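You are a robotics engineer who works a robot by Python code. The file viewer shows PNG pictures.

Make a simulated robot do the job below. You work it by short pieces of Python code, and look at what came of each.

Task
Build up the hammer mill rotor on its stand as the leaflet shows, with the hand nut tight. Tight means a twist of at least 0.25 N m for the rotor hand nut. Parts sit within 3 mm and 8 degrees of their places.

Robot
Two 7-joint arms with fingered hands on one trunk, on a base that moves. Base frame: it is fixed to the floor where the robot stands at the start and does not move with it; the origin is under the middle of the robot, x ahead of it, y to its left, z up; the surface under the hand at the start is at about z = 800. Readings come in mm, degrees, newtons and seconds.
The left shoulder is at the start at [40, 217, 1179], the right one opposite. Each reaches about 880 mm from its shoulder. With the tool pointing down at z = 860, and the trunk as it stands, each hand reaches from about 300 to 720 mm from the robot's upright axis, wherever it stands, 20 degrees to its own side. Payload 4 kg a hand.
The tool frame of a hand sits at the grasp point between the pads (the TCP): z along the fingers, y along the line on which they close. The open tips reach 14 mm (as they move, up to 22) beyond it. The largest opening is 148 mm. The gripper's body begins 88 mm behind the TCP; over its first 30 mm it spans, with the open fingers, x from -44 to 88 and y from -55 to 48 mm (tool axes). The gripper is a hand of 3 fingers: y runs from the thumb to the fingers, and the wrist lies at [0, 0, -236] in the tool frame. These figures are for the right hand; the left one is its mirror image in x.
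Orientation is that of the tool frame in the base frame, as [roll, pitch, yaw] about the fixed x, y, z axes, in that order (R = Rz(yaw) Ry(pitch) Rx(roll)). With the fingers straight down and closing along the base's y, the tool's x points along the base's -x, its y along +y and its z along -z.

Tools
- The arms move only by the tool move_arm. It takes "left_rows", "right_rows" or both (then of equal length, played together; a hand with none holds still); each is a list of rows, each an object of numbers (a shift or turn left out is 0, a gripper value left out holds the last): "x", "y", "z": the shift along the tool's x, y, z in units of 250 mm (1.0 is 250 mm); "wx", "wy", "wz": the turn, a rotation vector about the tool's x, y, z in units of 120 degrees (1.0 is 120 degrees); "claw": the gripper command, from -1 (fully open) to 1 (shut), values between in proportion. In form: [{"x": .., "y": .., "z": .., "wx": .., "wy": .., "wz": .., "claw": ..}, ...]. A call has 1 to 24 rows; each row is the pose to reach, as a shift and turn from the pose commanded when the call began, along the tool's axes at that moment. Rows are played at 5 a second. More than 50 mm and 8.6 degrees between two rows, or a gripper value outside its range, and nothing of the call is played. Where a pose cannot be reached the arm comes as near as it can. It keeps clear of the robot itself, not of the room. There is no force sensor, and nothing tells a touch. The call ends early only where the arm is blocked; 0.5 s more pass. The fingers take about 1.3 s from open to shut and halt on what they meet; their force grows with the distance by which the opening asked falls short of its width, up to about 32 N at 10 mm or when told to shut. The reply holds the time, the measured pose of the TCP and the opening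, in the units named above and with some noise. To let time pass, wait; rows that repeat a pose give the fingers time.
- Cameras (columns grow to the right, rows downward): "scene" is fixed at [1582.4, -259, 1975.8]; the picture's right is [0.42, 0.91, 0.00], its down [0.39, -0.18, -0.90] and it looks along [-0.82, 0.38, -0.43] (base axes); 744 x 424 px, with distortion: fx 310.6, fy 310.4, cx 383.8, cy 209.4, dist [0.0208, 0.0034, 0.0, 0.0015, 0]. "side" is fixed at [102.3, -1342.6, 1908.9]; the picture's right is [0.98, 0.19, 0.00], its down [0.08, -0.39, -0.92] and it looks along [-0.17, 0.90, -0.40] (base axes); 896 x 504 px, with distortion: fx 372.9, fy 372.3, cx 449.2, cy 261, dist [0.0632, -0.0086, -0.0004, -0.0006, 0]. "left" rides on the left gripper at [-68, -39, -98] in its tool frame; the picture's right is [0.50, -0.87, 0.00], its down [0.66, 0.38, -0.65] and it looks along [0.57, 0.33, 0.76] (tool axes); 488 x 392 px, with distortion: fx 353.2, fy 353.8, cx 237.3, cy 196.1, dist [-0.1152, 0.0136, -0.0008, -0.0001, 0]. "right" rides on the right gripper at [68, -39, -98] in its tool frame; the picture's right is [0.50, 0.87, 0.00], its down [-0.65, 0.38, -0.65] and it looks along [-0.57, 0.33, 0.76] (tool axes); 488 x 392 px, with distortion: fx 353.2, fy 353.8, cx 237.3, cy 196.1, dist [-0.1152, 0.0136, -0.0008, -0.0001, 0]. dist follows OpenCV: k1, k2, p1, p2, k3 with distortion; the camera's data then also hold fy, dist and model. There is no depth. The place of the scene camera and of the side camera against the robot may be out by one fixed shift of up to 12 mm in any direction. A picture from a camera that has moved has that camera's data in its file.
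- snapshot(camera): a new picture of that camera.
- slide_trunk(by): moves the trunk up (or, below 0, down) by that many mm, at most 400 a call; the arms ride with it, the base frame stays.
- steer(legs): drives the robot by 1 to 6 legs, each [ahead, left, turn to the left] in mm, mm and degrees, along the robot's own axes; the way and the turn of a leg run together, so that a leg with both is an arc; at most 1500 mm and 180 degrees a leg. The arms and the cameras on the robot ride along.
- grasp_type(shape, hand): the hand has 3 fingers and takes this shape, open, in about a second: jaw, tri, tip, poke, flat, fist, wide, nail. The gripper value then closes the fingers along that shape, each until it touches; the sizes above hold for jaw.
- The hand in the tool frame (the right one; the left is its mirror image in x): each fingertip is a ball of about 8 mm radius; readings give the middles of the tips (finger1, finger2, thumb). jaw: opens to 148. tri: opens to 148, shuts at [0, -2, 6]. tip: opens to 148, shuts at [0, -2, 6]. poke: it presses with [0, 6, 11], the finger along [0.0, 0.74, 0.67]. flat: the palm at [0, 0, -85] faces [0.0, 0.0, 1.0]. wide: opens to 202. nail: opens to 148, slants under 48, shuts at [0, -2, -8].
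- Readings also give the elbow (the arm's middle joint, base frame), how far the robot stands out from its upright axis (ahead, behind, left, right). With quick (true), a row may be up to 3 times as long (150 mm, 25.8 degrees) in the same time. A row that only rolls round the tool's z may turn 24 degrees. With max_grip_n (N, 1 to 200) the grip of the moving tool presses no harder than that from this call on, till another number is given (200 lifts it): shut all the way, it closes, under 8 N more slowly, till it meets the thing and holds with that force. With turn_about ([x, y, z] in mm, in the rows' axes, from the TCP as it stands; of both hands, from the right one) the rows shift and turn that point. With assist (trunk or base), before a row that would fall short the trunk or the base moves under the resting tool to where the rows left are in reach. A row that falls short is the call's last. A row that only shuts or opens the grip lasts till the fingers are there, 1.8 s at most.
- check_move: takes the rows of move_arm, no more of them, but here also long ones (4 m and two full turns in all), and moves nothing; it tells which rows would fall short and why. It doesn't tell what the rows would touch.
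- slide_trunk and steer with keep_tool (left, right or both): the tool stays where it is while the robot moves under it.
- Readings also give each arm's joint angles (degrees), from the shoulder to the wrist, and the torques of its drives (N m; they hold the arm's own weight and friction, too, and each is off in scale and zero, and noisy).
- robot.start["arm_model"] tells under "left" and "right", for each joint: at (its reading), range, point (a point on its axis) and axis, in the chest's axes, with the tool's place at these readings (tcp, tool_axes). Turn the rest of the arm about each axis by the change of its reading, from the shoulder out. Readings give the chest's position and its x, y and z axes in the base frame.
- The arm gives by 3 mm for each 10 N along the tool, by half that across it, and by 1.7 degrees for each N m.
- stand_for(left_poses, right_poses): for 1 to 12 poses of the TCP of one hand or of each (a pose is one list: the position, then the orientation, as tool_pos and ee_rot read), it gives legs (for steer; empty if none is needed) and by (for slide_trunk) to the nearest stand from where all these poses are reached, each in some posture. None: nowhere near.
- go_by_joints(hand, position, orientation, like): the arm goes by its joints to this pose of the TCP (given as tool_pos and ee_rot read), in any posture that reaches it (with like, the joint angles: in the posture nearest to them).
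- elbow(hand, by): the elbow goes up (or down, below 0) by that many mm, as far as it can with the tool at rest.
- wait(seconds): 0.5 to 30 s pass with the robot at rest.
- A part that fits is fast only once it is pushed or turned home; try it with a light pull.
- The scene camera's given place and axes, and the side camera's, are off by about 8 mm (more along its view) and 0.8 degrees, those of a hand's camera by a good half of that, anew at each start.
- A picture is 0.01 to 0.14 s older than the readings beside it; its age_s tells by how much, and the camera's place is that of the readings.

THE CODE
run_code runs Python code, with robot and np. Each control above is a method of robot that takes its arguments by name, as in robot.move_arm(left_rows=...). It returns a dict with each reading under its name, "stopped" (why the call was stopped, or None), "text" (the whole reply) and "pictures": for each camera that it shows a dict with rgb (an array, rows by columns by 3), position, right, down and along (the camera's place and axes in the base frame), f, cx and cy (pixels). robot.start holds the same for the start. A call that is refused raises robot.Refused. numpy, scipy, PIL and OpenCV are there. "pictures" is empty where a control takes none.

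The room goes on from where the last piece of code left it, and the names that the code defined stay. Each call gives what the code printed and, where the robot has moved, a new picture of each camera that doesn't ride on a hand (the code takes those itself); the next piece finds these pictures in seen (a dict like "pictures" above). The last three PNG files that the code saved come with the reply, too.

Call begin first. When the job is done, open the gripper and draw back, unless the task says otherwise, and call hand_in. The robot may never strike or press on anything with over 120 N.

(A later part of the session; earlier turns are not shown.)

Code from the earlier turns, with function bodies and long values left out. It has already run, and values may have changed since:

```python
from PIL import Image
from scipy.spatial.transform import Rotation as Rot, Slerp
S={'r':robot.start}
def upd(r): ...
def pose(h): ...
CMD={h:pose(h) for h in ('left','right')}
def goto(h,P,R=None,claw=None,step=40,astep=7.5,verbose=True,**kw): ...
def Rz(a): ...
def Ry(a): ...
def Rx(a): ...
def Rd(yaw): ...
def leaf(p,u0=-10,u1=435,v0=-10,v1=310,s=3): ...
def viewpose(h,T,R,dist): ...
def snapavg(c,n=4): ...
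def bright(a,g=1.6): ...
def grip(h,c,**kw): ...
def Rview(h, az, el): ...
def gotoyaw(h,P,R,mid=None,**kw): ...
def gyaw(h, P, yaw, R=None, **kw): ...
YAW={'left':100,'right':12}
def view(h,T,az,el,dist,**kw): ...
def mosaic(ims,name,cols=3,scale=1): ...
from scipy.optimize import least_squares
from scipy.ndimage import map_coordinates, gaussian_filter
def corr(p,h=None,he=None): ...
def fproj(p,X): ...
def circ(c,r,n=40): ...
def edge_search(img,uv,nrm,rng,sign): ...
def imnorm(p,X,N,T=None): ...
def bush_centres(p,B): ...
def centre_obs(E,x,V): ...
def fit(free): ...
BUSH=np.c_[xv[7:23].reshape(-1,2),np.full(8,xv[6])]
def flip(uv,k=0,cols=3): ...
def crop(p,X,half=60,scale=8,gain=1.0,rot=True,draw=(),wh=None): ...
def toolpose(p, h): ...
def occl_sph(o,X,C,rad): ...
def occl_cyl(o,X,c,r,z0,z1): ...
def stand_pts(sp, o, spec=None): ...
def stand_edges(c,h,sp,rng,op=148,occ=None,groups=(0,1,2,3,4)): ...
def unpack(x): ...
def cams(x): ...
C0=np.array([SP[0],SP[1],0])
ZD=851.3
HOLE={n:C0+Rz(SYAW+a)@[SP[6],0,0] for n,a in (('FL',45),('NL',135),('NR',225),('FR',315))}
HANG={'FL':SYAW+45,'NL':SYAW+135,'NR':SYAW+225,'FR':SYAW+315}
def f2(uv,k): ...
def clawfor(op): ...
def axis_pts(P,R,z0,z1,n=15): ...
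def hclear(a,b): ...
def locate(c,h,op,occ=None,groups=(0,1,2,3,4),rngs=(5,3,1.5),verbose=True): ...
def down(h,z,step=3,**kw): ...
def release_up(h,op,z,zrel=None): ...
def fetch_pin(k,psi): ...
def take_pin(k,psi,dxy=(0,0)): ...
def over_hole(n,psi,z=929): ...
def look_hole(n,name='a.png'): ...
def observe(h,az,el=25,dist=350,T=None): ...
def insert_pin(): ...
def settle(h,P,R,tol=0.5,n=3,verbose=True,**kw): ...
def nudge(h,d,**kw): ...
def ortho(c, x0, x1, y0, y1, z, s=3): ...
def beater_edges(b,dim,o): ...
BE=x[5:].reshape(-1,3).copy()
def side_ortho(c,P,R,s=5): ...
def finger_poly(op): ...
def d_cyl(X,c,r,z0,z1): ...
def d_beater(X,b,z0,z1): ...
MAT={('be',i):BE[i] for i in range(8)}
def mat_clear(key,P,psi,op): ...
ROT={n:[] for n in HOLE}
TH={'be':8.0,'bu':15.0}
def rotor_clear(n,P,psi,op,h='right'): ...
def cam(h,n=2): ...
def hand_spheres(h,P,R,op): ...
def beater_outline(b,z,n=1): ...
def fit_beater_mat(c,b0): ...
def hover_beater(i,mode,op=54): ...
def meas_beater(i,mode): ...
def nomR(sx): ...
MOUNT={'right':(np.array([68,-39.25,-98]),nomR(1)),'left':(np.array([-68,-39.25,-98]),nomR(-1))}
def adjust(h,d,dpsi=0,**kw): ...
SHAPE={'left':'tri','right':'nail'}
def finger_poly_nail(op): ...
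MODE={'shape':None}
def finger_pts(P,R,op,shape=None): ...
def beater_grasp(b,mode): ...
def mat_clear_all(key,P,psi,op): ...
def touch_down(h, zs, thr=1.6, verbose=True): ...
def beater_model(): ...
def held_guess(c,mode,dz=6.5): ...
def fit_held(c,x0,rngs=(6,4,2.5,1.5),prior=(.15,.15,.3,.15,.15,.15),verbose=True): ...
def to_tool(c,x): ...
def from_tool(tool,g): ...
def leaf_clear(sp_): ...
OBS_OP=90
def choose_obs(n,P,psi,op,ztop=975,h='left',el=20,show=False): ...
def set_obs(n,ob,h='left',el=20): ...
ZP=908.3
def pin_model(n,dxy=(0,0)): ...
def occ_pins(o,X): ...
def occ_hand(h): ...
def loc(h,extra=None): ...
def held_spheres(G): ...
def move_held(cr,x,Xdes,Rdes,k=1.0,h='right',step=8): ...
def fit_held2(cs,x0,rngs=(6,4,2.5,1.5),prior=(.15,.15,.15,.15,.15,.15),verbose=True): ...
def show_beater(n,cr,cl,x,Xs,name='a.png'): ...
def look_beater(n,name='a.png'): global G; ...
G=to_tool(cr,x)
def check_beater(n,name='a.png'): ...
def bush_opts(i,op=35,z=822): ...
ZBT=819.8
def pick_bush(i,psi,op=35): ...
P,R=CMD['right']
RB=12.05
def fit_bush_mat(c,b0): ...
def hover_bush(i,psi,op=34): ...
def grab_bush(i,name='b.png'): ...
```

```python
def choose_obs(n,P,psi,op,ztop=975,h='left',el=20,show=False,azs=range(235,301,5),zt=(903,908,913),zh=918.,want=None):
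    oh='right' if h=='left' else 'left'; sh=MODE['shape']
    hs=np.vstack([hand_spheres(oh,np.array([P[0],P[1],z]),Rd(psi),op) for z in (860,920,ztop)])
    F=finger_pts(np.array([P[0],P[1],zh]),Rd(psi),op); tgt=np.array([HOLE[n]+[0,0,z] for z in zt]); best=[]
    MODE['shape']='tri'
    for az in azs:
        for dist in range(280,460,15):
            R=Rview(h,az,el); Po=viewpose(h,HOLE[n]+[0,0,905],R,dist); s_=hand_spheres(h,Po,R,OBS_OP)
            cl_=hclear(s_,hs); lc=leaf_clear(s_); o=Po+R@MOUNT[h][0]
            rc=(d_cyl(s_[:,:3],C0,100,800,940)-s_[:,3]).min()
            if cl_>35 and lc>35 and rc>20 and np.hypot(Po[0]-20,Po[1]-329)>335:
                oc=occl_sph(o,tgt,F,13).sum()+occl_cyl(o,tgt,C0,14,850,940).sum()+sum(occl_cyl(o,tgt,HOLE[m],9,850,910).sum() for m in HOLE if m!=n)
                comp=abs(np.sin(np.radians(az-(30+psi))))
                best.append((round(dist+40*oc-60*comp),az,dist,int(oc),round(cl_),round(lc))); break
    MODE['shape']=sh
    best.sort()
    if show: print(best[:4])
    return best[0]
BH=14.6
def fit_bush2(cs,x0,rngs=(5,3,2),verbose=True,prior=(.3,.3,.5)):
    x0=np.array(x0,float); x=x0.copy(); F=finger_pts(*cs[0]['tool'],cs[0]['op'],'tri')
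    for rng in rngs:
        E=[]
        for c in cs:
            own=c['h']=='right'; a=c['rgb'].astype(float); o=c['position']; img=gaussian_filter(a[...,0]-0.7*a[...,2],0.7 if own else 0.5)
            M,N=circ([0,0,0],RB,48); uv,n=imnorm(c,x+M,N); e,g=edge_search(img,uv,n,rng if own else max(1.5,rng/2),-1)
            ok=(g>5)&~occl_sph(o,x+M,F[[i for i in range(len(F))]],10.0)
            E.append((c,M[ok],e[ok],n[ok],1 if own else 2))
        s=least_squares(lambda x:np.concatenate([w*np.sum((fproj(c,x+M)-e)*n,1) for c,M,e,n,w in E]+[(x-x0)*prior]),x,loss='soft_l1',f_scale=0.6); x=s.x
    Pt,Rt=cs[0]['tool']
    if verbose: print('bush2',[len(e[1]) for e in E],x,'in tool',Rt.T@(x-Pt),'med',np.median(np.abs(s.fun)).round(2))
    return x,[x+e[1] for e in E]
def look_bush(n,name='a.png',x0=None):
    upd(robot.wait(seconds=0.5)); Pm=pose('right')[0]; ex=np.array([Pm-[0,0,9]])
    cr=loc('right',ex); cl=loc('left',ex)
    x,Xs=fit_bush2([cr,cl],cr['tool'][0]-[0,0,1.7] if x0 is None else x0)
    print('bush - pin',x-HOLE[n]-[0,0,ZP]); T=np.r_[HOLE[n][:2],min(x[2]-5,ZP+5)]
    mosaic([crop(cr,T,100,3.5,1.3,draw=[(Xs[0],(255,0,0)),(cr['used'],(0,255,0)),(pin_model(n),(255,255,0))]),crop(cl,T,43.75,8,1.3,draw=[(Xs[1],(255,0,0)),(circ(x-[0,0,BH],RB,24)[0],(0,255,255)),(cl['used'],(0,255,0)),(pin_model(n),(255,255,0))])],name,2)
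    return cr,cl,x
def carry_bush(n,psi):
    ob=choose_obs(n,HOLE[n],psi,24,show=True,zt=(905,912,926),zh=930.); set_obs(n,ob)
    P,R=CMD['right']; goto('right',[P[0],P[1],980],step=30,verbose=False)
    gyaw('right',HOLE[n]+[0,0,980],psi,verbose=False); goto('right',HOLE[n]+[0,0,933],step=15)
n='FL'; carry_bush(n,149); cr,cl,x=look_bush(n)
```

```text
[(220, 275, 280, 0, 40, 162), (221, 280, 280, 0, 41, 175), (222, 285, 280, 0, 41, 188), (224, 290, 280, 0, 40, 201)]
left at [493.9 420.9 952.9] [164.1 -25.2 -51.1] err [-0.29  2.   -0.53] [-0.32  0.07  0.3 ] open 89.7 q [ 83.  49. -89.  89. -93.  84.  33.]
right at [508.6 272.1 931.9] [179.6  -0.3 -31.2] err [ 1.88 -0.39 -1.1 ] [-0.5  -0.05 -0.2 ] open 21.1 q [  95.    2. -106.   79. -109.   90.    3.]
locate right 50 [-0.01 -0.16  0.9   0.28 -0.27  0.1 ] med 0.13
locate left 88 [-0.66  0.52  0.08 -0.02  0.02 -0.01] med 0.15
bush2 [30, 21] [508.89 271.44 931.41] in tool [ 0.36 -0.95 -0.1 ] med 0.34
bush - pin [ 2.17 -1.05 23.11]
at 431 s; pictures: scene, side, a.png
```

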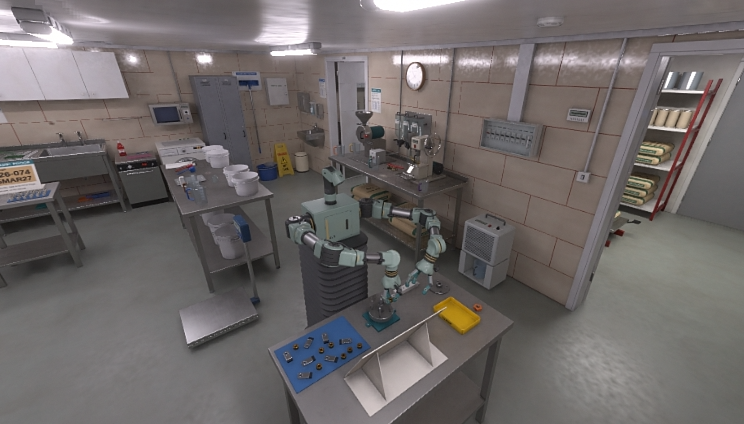

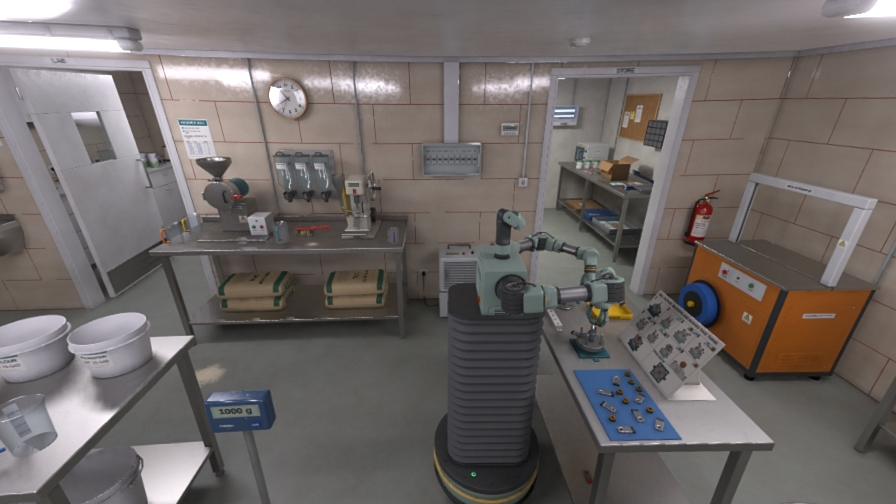

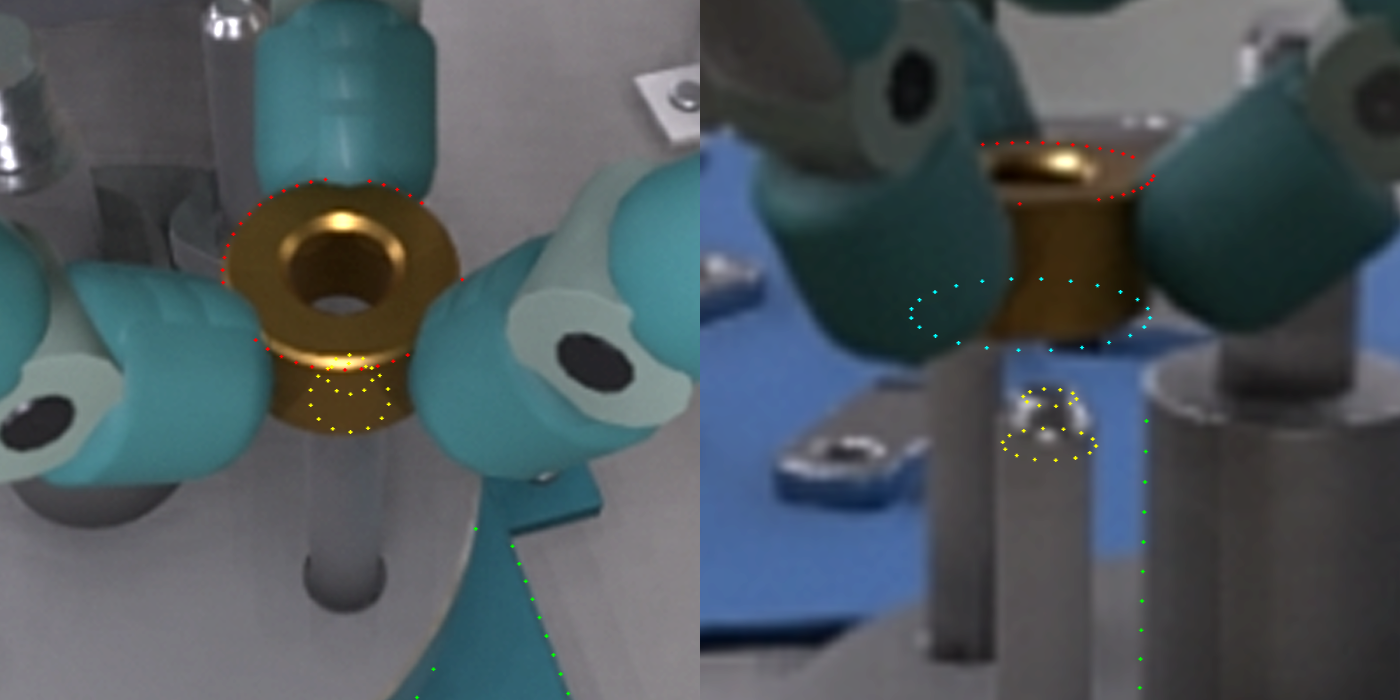

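```python
adjust('right',np.array([-1.3,0.9,0]))
for z in (924,919,914,908): down('right',z)
cr,cl,x=look_bush(n)
```

```text
z 924 err [ 2.08 -1.49 -1.8 ] [-0.5  -0.05 -0.2 ] tq [16.96, -0.14, 5.39, -1.4] open 20.1
z 919 err [ 1.68 -1.69 -1.1 ] [-0.5  -0.05 -0.2 ] tq [17.71, 0.37, 5.72, -1.12] open 19.6
z 914 err [ 2.18 -2.39 -1.4 ] [-0.5  -0.05 -0.2 ] tq [16.74, -0.83, 5.63, -1.26] open 19.4
z 908 err [ 1.88 -1.89 -1.3 ] [-0.5  -0.05 -0.2 ] tq [17.78, -0.78, 5.96, -1.13] open 19.4
locate right 57 [ 0.45 -0.17  1.64  0.01 -0.51 -0.04] med 0.12
locate left 78 [-0.49  0.62  0.55  0.   -0.02  0.06] med 0.13
bush2 [33, 20] [508.27 270.79 905.13] in tool [ 0.77 -0.7   0.45] med 0.32
bush - pin [ 1.56 -1.7  -3.17]
at 435 s; pictures: scene, side, a.png
```

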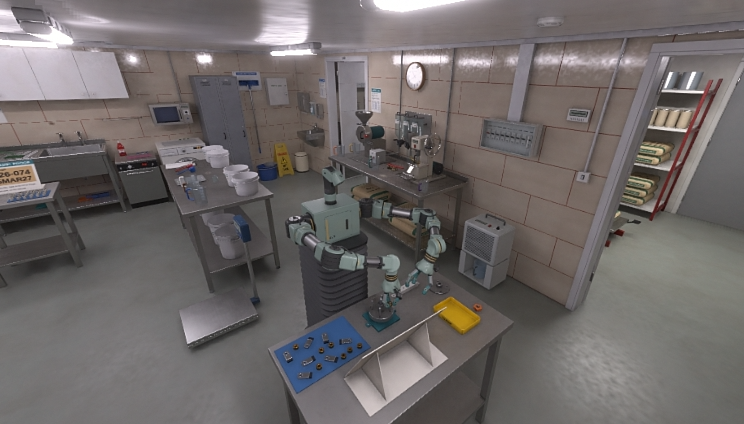

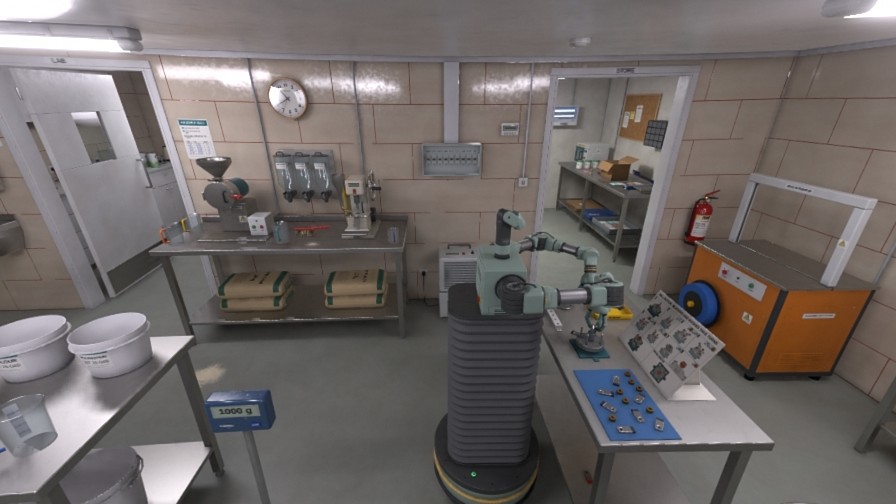

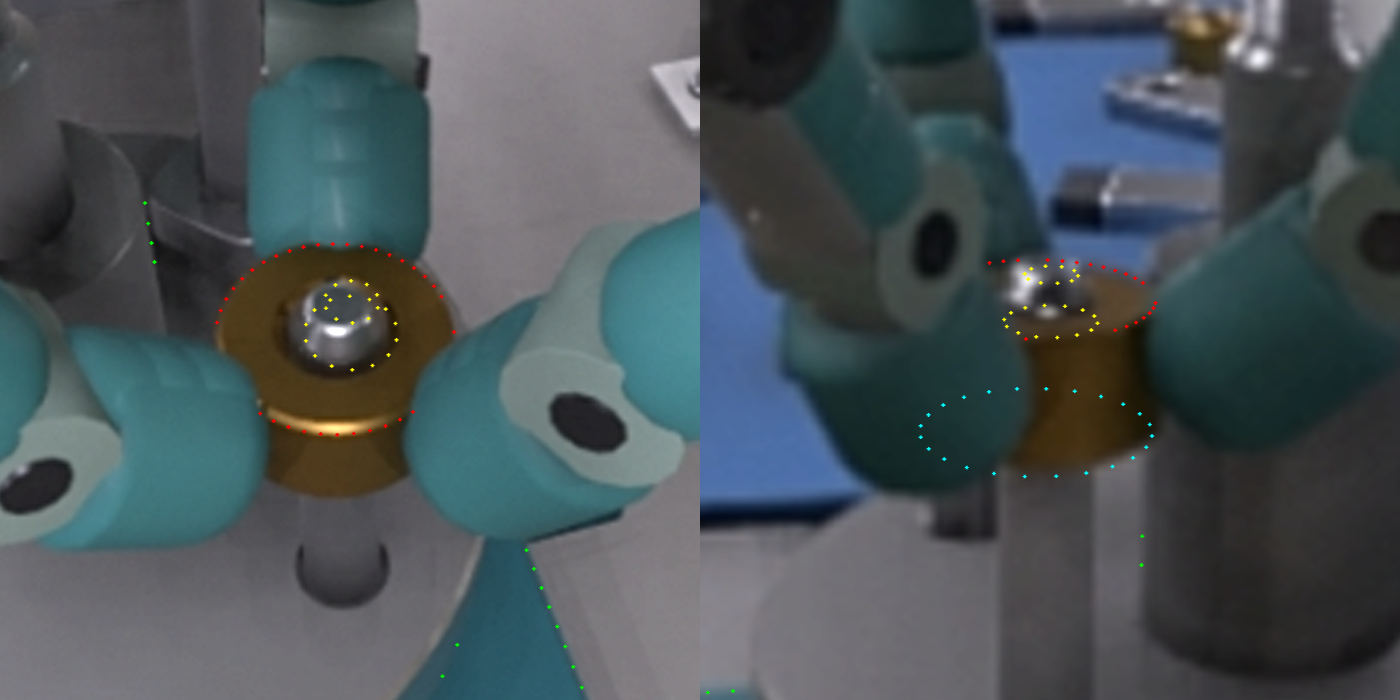

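```python
adjust('right',np.array([-0.4,0.7,0]))
for z in (895,883,876,871,868.5): e=down('right',z,step=4)
im0=crop(cam('right',1),[244,196],wh=(244,196),scale=1.5,gain=1.3)
grip('right',clawfor(31)); down('right',885,step=4); down('right',925,step=8)
ROT[n].append('bu')
upd(robot.wait(seconds=0.5)); cl=loc('left')
mosaic([im0,crop(cl,C0+[0,0,880],wh=(122,98),scale=3,gain=1.3,draw=[(circ(HOLE[n]+[0,0,ZD+14],RB,24)[0],(255,0,0))])],'a.png',2)
```

```text
z 895 err [ 0.98 -1.69 -1.8 ] [-0.5  -0.05 -0.2 ] tq [17.81, -0.35, 6.21, -1.32] open 20.7
z 883 err [ 2.98 -2.09 -2.3 ] [-0.5  -0.05 -0.2 ] tq [16.84, -0.57, 5.67, -0.7] open 20.7
z 876 err [ 1.58 -2.19 -0.8 ] [-0.5  -0.05 -0.2 ] tq [17.43, -0.95, 5.92, -1.23] open 20.7
z 871 err [ 1.28 -0.39 -1.3 ] [-0.5  -0.05 -0.2 ] tq [17.49, -0.75, 5.61, -0.44] open 20.0
z 868.5 err [ 2.08 -0.89 -0.5 ] [-0.5  -0.05 -0.2 ] tq [17.09, -1.04, 5.51, -1.06] open 19.9
z 885 err [ 1.78 -1.79 -1.6 ] [-0.33 -0.15 -0.3 ] tq [18.07, -0.6, 5.89, -0.7] open 31.3
z 925 err [ 0.58 -3.39 -0.6 ] [-0.33 -0.15 -0.3 ] tq [18.48, 0.44, 6.22, -0.94] open 31.3
locate left 86 [-0.64  0.92  0.05  0.01  0.01 -0.01] med 0.16
at 445 s; pictures: scene, side, a.png
```

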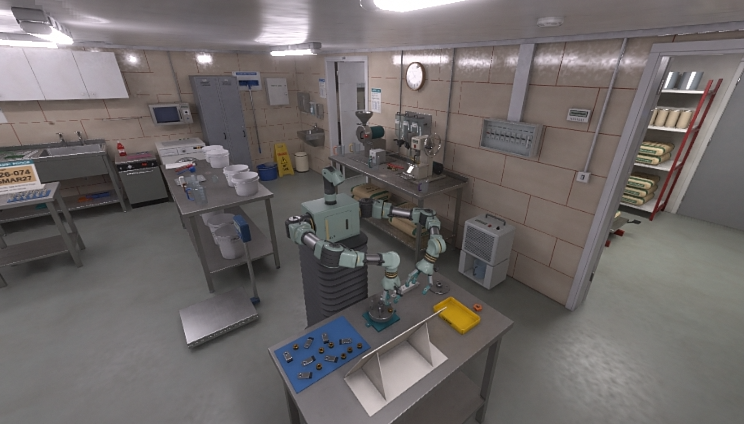

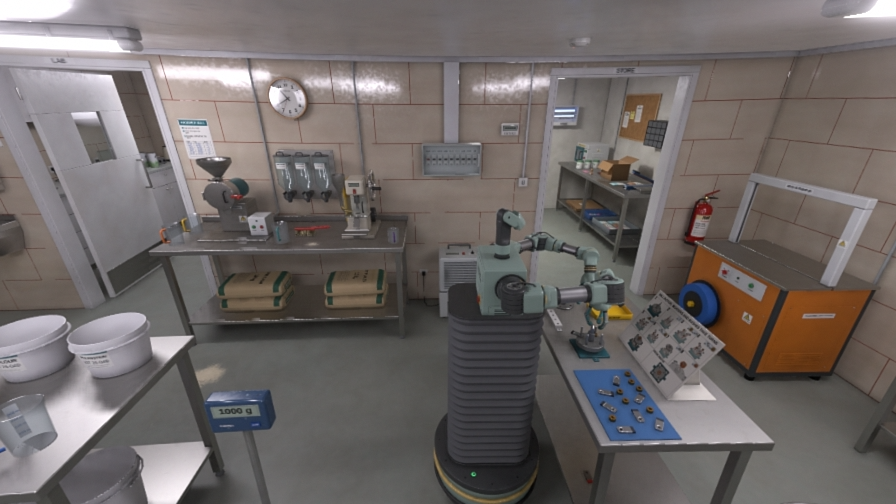

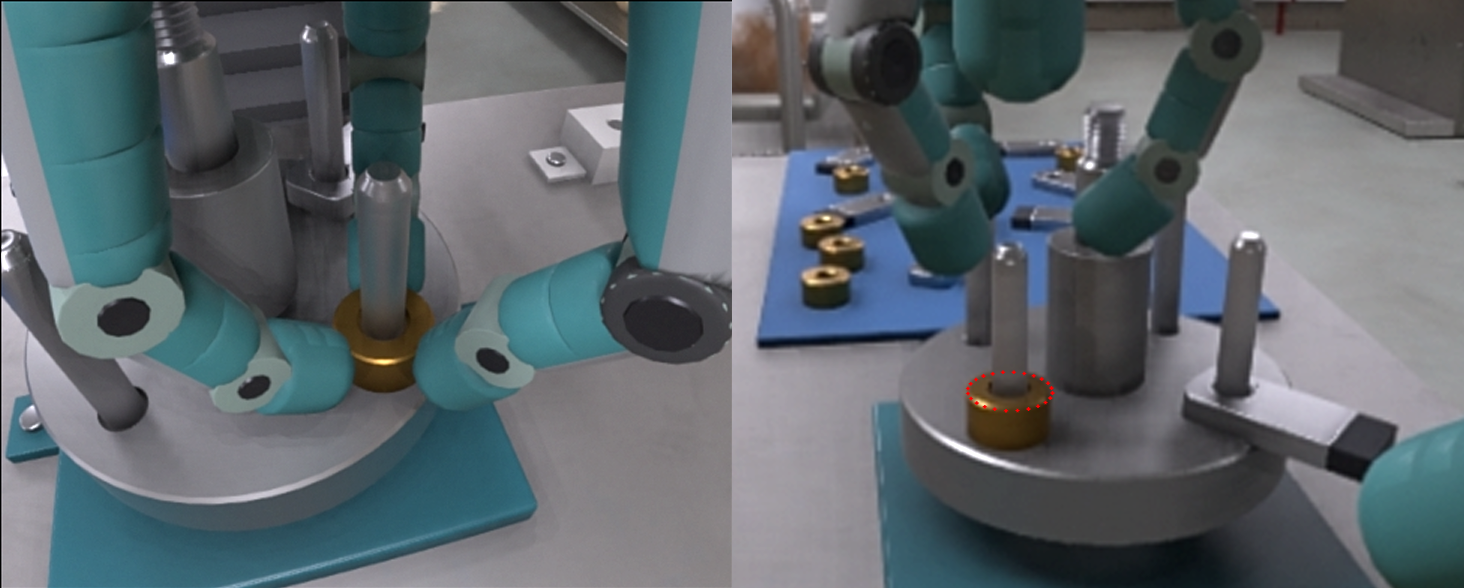

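```python
TH['bu']=14.0; BH=14.0
P,R=CMD['right']; CMD['right']=(P+[1.6,-1.7,-1.2],Rot.from_rotvec([-0.35,0.03,-0.27],degrees=True).as_matrix()@R)
goto('right',np.r_[P[:2],980],Rd(149),step=25)
o=sorted(bush_opts(1,34),key=lambda t:-t[1]); print(o[:6])
psi=o[0][0]; psi+=120 if psi<30 else 0
gyaw('right',[480,60,985],120,verbose=False)
hover_bush(1,psi); c=grab_bush(1)
n='NR'; carry_bush(n,89); cr,cl,x=look_bush(n)
```

```text
right at [505.2 275.  980.9] [-179.9    0.2  -31.1] err [0.18 0.91 0.9 ] [ 0.19  0.12 -0.1 ] open 31.3 q [ 100.    2. -104.   80. -106.   93.    1.]
[(90, 11.7), (85, 10.4), (95, 9.6), (80, 8.4), (100, 7.5), (75, 6.6)]
right at [ 500.7 -200.2  854.3] [-179.9    0.1  -89.9] err [-0.88  0.79 -1.7 ] [ 0.1 -0.1  0.1] open 34.5 q [  90.   71. -113.  111. -122.   80.   32.]
bush fit 48 [ 1.27 -0.13] med 0.28
shift [-0.    1.23  0.  ]
z 835 err [ 0.32  1.26 -1.7 ] [ 0.1 -0.1  0.1] tq [9.95, 0.25, 5.99, 0.62] open 34.5
z 826 err [ 0.92 -0.74 -1.5 ] [ 0.1 -0.1  0.1] tq [9.85, 0.72, 5.9, 0.2] open 34.5
z 821.5 err [0.42 1.36 1.1 ] [ 0.1 -0.1 -0. ] tq [9.99, 1.57, 5.02, 0.57] open 34.5
20.5 [[15.0, 8.3, 5.5], [-15.2, 8.8, 5.8], [-1.0, -16.2, 4.7]]
z 836 err [ 0.42  0.36 -0.9 ] [ 0.1 -0.2 -0. ] tq [10.51, 0.84, 6.07, 0.67] open 20.0
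[[14.6, 9.0, 4.6], [-14.2, 8.0, 5.0], [0.1, -16.0, 4.8]]
[(257, 260, 295, 0, 55, 154), (336, 275, 280, 2, 35, 191), (341, 265, 295, 2, 54, 167), (346, 270, 295, 2, 52, 180)]
left at [486.  351.1 958.7] [164.  -25.2 -66.3] err [-1.    0.01  0.14] [-0.33  0.24  0.06] open 89.7 q [ 85.  41. -90.  89. -93.  88.  26.]
right at [459.1 192.8 933.1] [-179.8    0.   -90.9] err [0.34 0.25 0.1 ] [-0.  -0.2  0.1] open 20.0 q [  91.   15. -100.  104. -121.   96.   73.]
locate right 33 [ 0.03  0.07  0.18  0.21  0.29 -0.16] med 0.12
locate left 57 [-0.45 -0.91  1.31  0.01 -0.03 -0.04] med 0.16
bush2 [27, 24] [459.05 191.89 931.79] in tool [ 0.38  0.36 -0.12] med 0.44
bush - pin [ 0.29 -0.66 23.49]
at 468 s; pictures: scene, side, b.png, a.png
```

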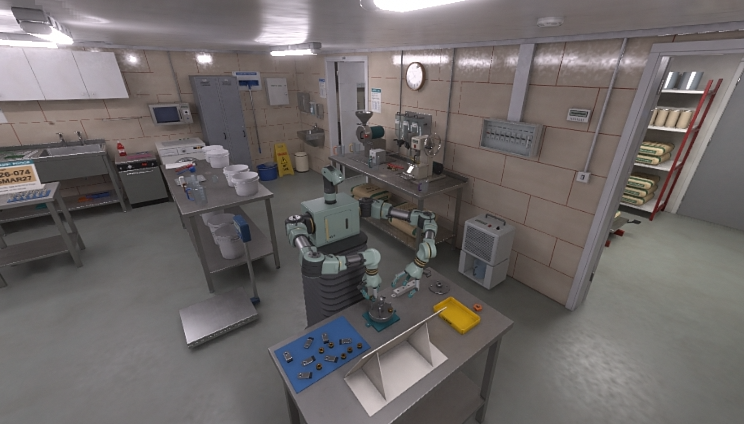

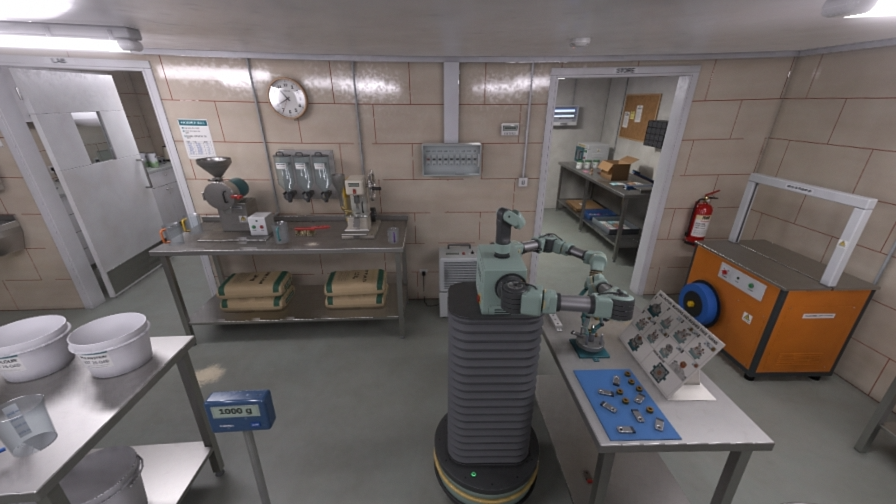

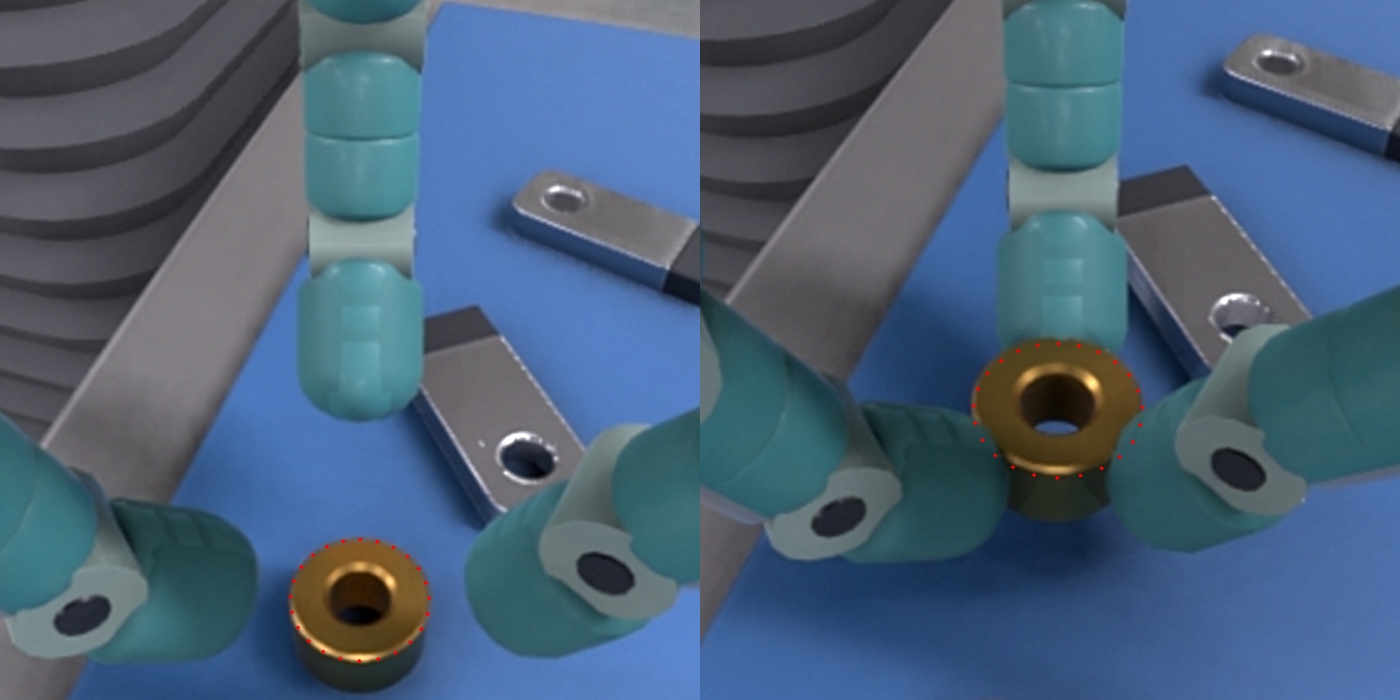

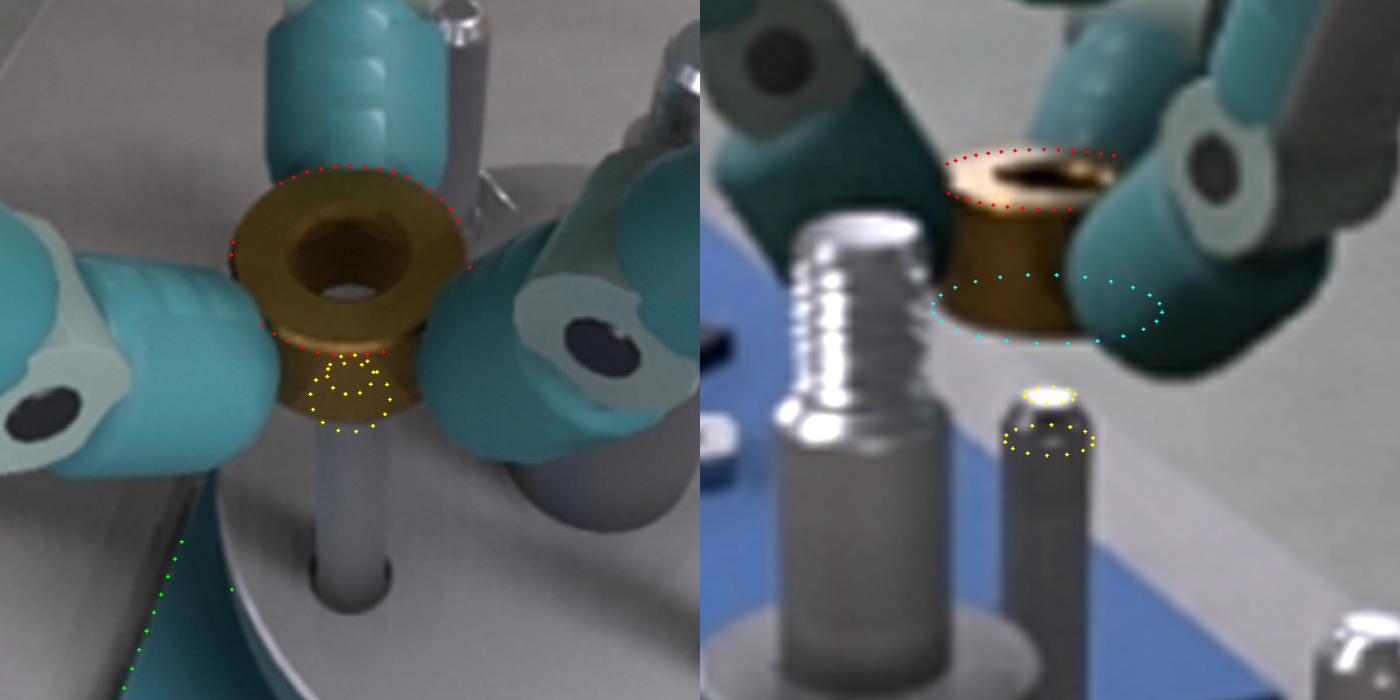

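```python
def put_bush(n,x,name='a.png'):
    d=(HOLE[n]-x)*[1,1,0]; adjust('right',d*0.8)
    zc=CMD['right'][0][2]; off=zc-x[2]      # command z minus bush top z
    seat=ZD+sum(TH[k] for k in ROT[n])+BH; zs=[z for z in (922,917,912,906,897,888,879,872) if z>seat+4]+[seat+3,seat+0.8]
    bad=0
    for z in zs:
        e=down('right',z+off,step=4)
        if e[2]>3.2 and z>seat+4: raise RuntimeError('blocked')
    im0=crop(cam('right',1),[244,196],wh=(244,196),scale=1.5,gain=1.3)
    grip('right',clawfor(31)); z=CMD['right'][0][2]; goto('right',CMD['right'][0]+[0,0,16],step=4,verbose=False); P=CMD['right'][0]; goto('right',[P[0],P[1],935],step=8,verbose=False)
    ROT[n].append('bu'); upd(robot.wait(seconds=0.5)); cl=loc('left')
    mosaic([im0,crop(cl,C0+[0,0,880],wh=(122,98),scale=3,gain=1.3,draw=[(circ(HOLE[n]+[0,0,seat],RB,24)[0],(255,0,0))])],name,2)
    goto('right',[P[0],P[1],980],step=25,verbose=False)
put_bush(n,x)
BDIM=[25.2,12.6,46.6,813.0,813.0]
def hover_beater(i,mode):
    if SHAPE['right']!='nail': upd(robot.grasp_type(shape='nail',hand='right')); SHAPE['right']='nail'
    MODE['shape']='nail'
    P,psi=beater_grasp(BE[i],mode); P[2]=806; print('room',mat_clear_all(('be',i),P,psi,47))
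    gyaw('right',[P[0],P[1],975],psi,claw=clawfor(47),verbose=False)
    P[2]=875; goto('right',P,step=30,verbose=False); P[2]=840; goto('right',P,step=10); upd(robot.wait(seconds=0.5))
    c,b,d,dpsi=meas_beater(i,mode)
    return c,b,d,dpsi
def to_mat(): 
    gyaw('right',[490,70,985],YAW['right'],verbose=False)
upd(robot.grasp_type(shape='nail',hand='right')) if False else None
to_mat()
c,b,d,dpsi=hover_beater(5,'T')
Image.fromarray(crop(c,[244,196],wh=(244,196),scale=2,gain=1.3,draw=[(beater_outline(b,813),(255,0,0))])).save('b.png')
```

```text
z 923.2136829044643 err [ 0.18 -0.57  0.49] [-0.  -0.2  0.1] tq [16.05, 0.34, 6.19, 0.8] open 20.0
z 918.2136829044643 err [ 0.58 -0.47 -0.21] [-0.  -0.1 -0. ] tq [16.29, -0.02, 6.69, 0.1] open 20.0
z 913.2136829044643 err [-0.22 -0.57 -0.11] [-0.  -0.2 -0. ] tq [16.18, -0.31, 6.03, 0.16] open 20.1
z 907.2136829044643 err [-0.22 -0.67  0.89] [-0.  -0.1 -0. ] tq [16.04, -0.1, 6.49, -0.09] open 20.1
z 898.2136829044643 err [0.88 0.33 0.09] [-0.  -0.2 -0. ] tq [15.69, -0.8, 5.8, -0.46] open 20.1
z 889.2136829044643 err [ 0.58 -0.27 -0.61] [-0.  -0.2 -0. ] tq [16.11, -1.19, 6.15, 0.01] open 20.1
z 880.2136829044643 err [ 1.58 -0.87  0.09] [-0.  -0.1 -0. ] tq [16.01, -1.24, 6.05, -0.24] open 20.1
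z 873.2136829044643 err [ 0.18  0.93 -0.11] [-0.  -0.2 -0. ] tq [15.36, -1.05, 6.5, 0.86] open 20.1
z 869.5136829044643 err [-0.12  0.13  0.39] [-0.  -0.2  0.1] tq [15.59, 0.41, 6.16, 0.49] open 19.0
z 867.3136829044643 err [ 0.48  0.23 -0.41] [-0.  -0.2 -0. ] tq [15.84, -0.81, 6.43, 0.07] open 19.0
locate left 57 [-0.43 -0.91  1.31  0.01 -0.01 -0.06] med 0.11
room []
right at [ 489.4 -132.9  839.2] [-179.9   -0.1   52.6] err [ 0.52  1.84 -0.8 ] [0.14 0.02 0.14] open 48.2 q [  94.   60. -125.  115. -122.   71.  -93.]
beater fit 24 [0.16 1.26 0.52] med 0.35
shift [-0.12  0.82  0.  ] turn 0.3568856824668387
at 493 s; pictures: scene, side, a.png, b.png
```

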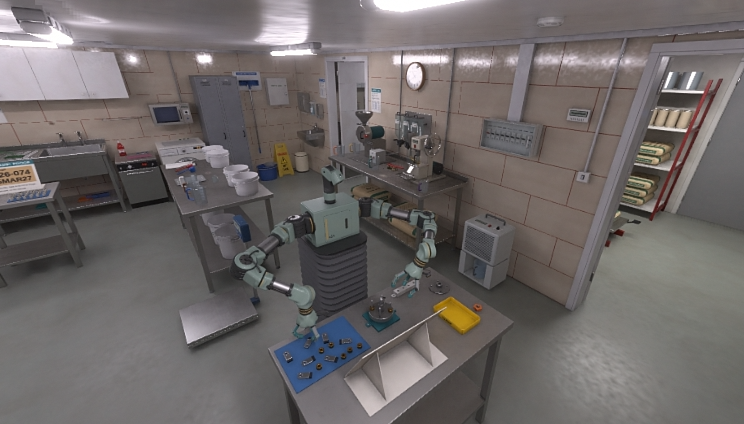

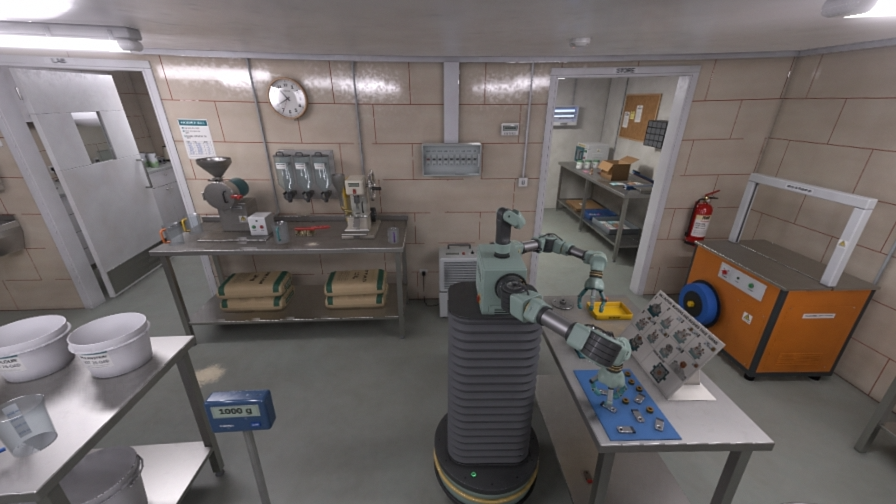

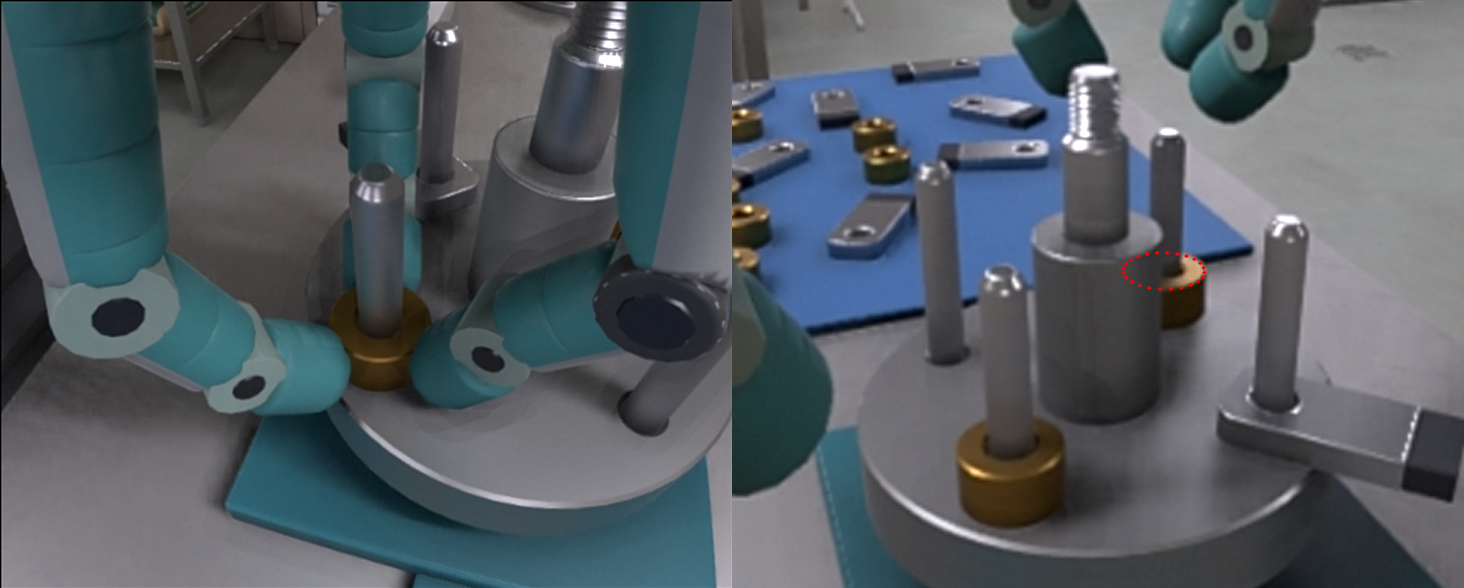

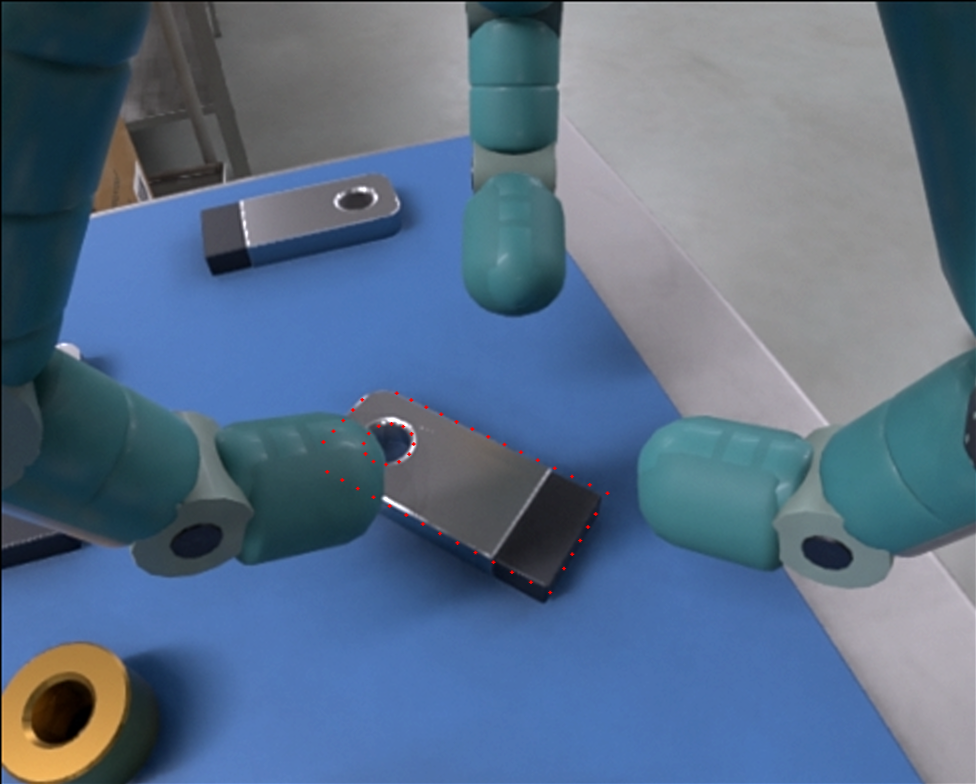

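```python
def grab_beater(i,mode,d,dpsi,name='b.png'):
    global G
    if np.linalg.norm(d)>6 or abs(dpsi)>5: raise RuntimeError('beater not as expected')
    adjust('right',d,dpsi)
    touch_down('right',(818,810,806.5,804.2))
    r=grip('right',1,max_grip_n=7); print(r['right_opening'],r['right_fingertips'])
    c1=cam('right'); x,X=fit_held(c1,held_guess(c1,mode,7.5)); g=to_tool(c1,x)
    down('right',817,step=4); upd(robot.wait(seconds=0.5)); print(S['r']['right_opening'],S['r']['right_fingertips'])
    c2=cam('right'); x0=from_tool(c2['tool'],g); x0[2]-=2.2; x,X2=fit_held(c2,x0,prior=(.3,.3,.6,.15,.15,.15)); G=to_tool(c2,x)
    mosaic([crop(c1,[237,180],140,2.5,1.3,draw=[(X,(255,0,0))]),crop(c2,[237,180],140,2.5,1.3,draw=[(X2,(255,0,0))])],name,2)
    if S['r']['right_opening']<22 or abs(x[3])>12 or abs(x[4])>12: raise RuntimeError('poor grip')
    del MAT['be',i]
def carry_beater(n,mode):
    Pn,psi=beater_grasp([*HOLE[n][:2],HANG[n]],mode)
    print('room',[(float(a),b) for a,b in rotor_clear(n,Pn+[0,0,ZD+sum(TH[k] for k in ROT[n])+2],psi,46)])
    ob=choose_obs(n,Pn,psi,30,show=True,zt=(905,912,918),zh=918.); set_obs(n,ob)
    P,R=CMD['right']; goto('right',[P[0],P[1],850],step=10,verbose=False); goto('right',[P[0],P[1],975],step=25,verbose=False)
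    gyaw('right',Pn+[0,0,975],psi,step=30,verbose=False); goto('right',Pn+[0,0,926],step=12)
grab_beater(5,'T',d,dpsi)
n='FR'; carry_beater(n,'T'); cr,cl,x=look_beater(n)
```

```text
z 818 ez 0.4 [11.28, -0.97, 5.13, 0.81]
z 810 ez -0.4 [11.38, -0.36, 5.43, 0.24]
z 806.5 ez -1.3 [11.14, -0.55, 5.52, 0.0]
z 804.2 ez 1.5 [10.65, -0.01, 5.08, 0.29]
33.1 [[19.0, 11.6, -7.4], [-20.1, 12.1, -8.0], [0.4, -23.3, -7.3]]
held 72 [ 513.98 -154.16  813.12   -0.27    1.36  143.44] in tool [-1.49 31.4  -7.08] med 0.32
z 817 err [-0.16  1.31 -0.2 ] [ 0.14  0.02 -0.21] tq [12.22, 0.12, 5.15, -0.03] open 25.8
25.4 [[18.1, 9.6, -7.7], [-19.7, 10.4, -7.0], [0.2, -19.1, -8.5]]
held 64 [ 514.54 -157.13  819.22   -1.56   -7.76  141.96] in tool [-1.86 33.69 -1.9 ] med 0.34
room [(20.7, 'shaft'), (26.7, 'buFL'), (26.7, 'buNR')]
[(254, 295, 280, 0, 60, 188), (259, 290, 280, 0, 56, 175), (264, 285, 280, 0, 51, 161), (264, 300, 295, 0, 78, 210)]
left at [459.5 342.8 952.6] [163.9 -25.1 -31.1] err [-1.36  0.97 -0.83] [-0.43  0.14  0.21] open 89.7 q [  78.   51.  -85.  113. -110.   71.   83.]
right at [548.  193.1 925.7] [-179.8    0.  -120.9] err [-0.69  0.15 -0.3 ] [-0.1  -0.17  0.06] open 25.4 q [  85.   14.  -94.   84. -126.  102.   81.]
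locate right 59 [-0.07  0.05  1.93  0.02  0.04  0.16] med 0.16
locate left 48 [-0.22 -0.12  1.11 -0.08  0.    0.06] med 0.12
held2 [51, 68] [521.03 209.74 925.71  -0.06 -13.49 -30.48] in tool [ 0.45 32.19 -1.59] med 0.56
hole - pin [-1.67  1.2  17.41] yaw err 0.4745875938888844
at 512 s; pictures: scene, side, b.png, a.png
```

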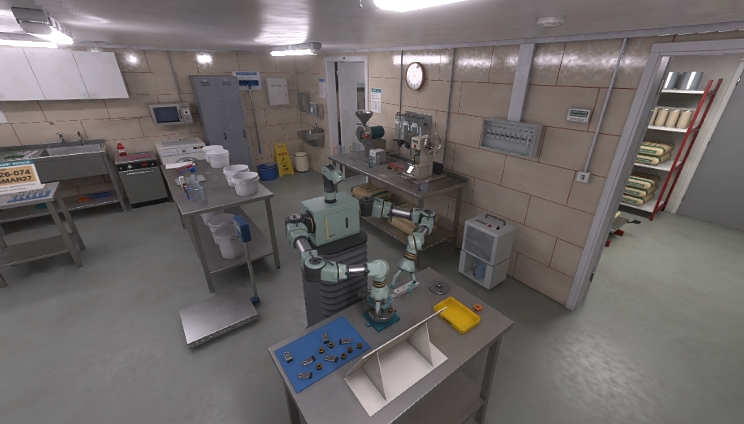

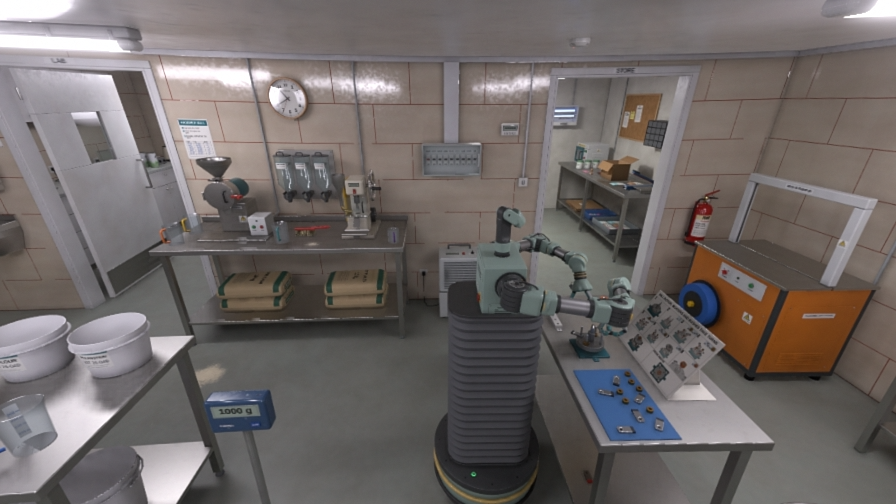

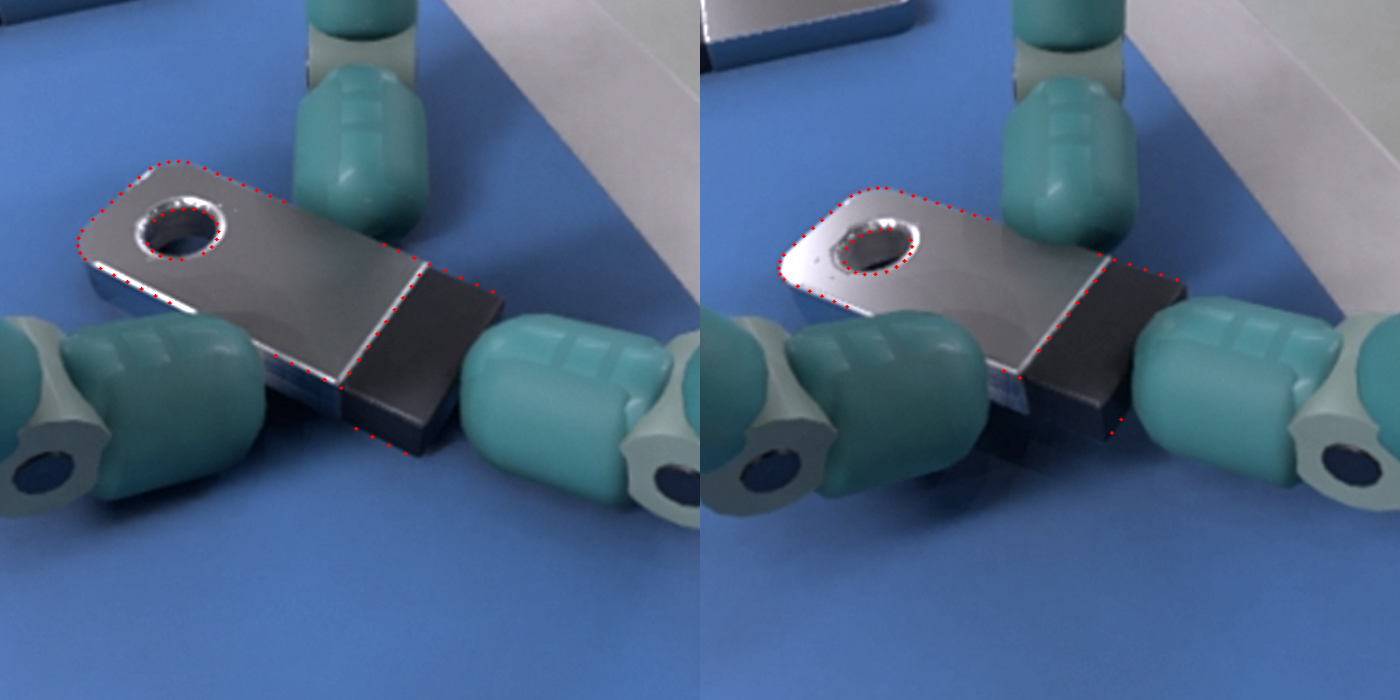

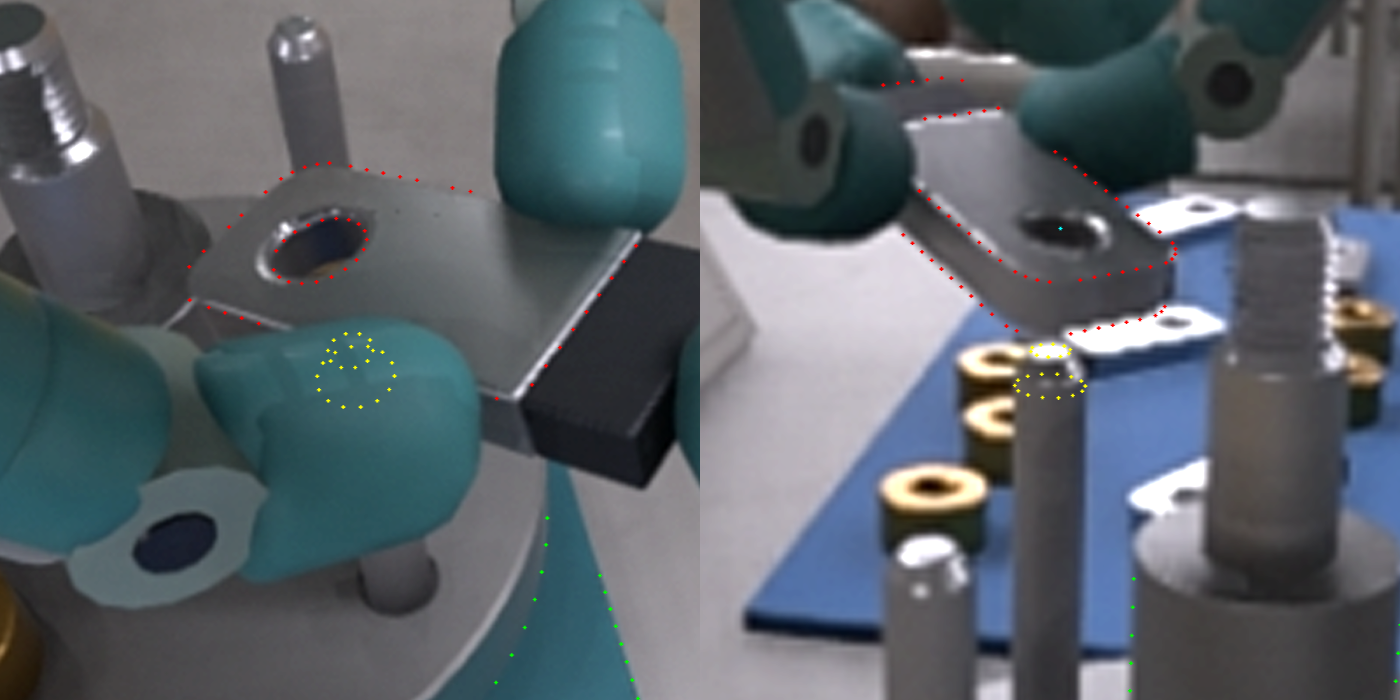

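```python
move_held(cr,x,HOLE[n]+[0,0,ZP+14],Rz(HANG[n]),0.85)
cr,cl,x=look_beater(n)
```

```text
move [ 0.72 -0.93 -9.77] [ 5.9   9.83 -0.47]
locate right 57 [-0.32 -0.32  1.16  0.    0.03  0.24] med 0.11
locate left 48 [-0.21 -0.02  1.13 -0.06 -0.01  0.03] med 0.12
held2 [57, 70] [523.24 208.77 922.83  -0.55  -1.12 -31.06] in tool [ 0.01 32.72 -1.76] med 0.5
hole - pin [ 0.53  0.23 14.53] yaw err -0.09699203109926202
at 514 s; pictures: scene, side, a.png
```

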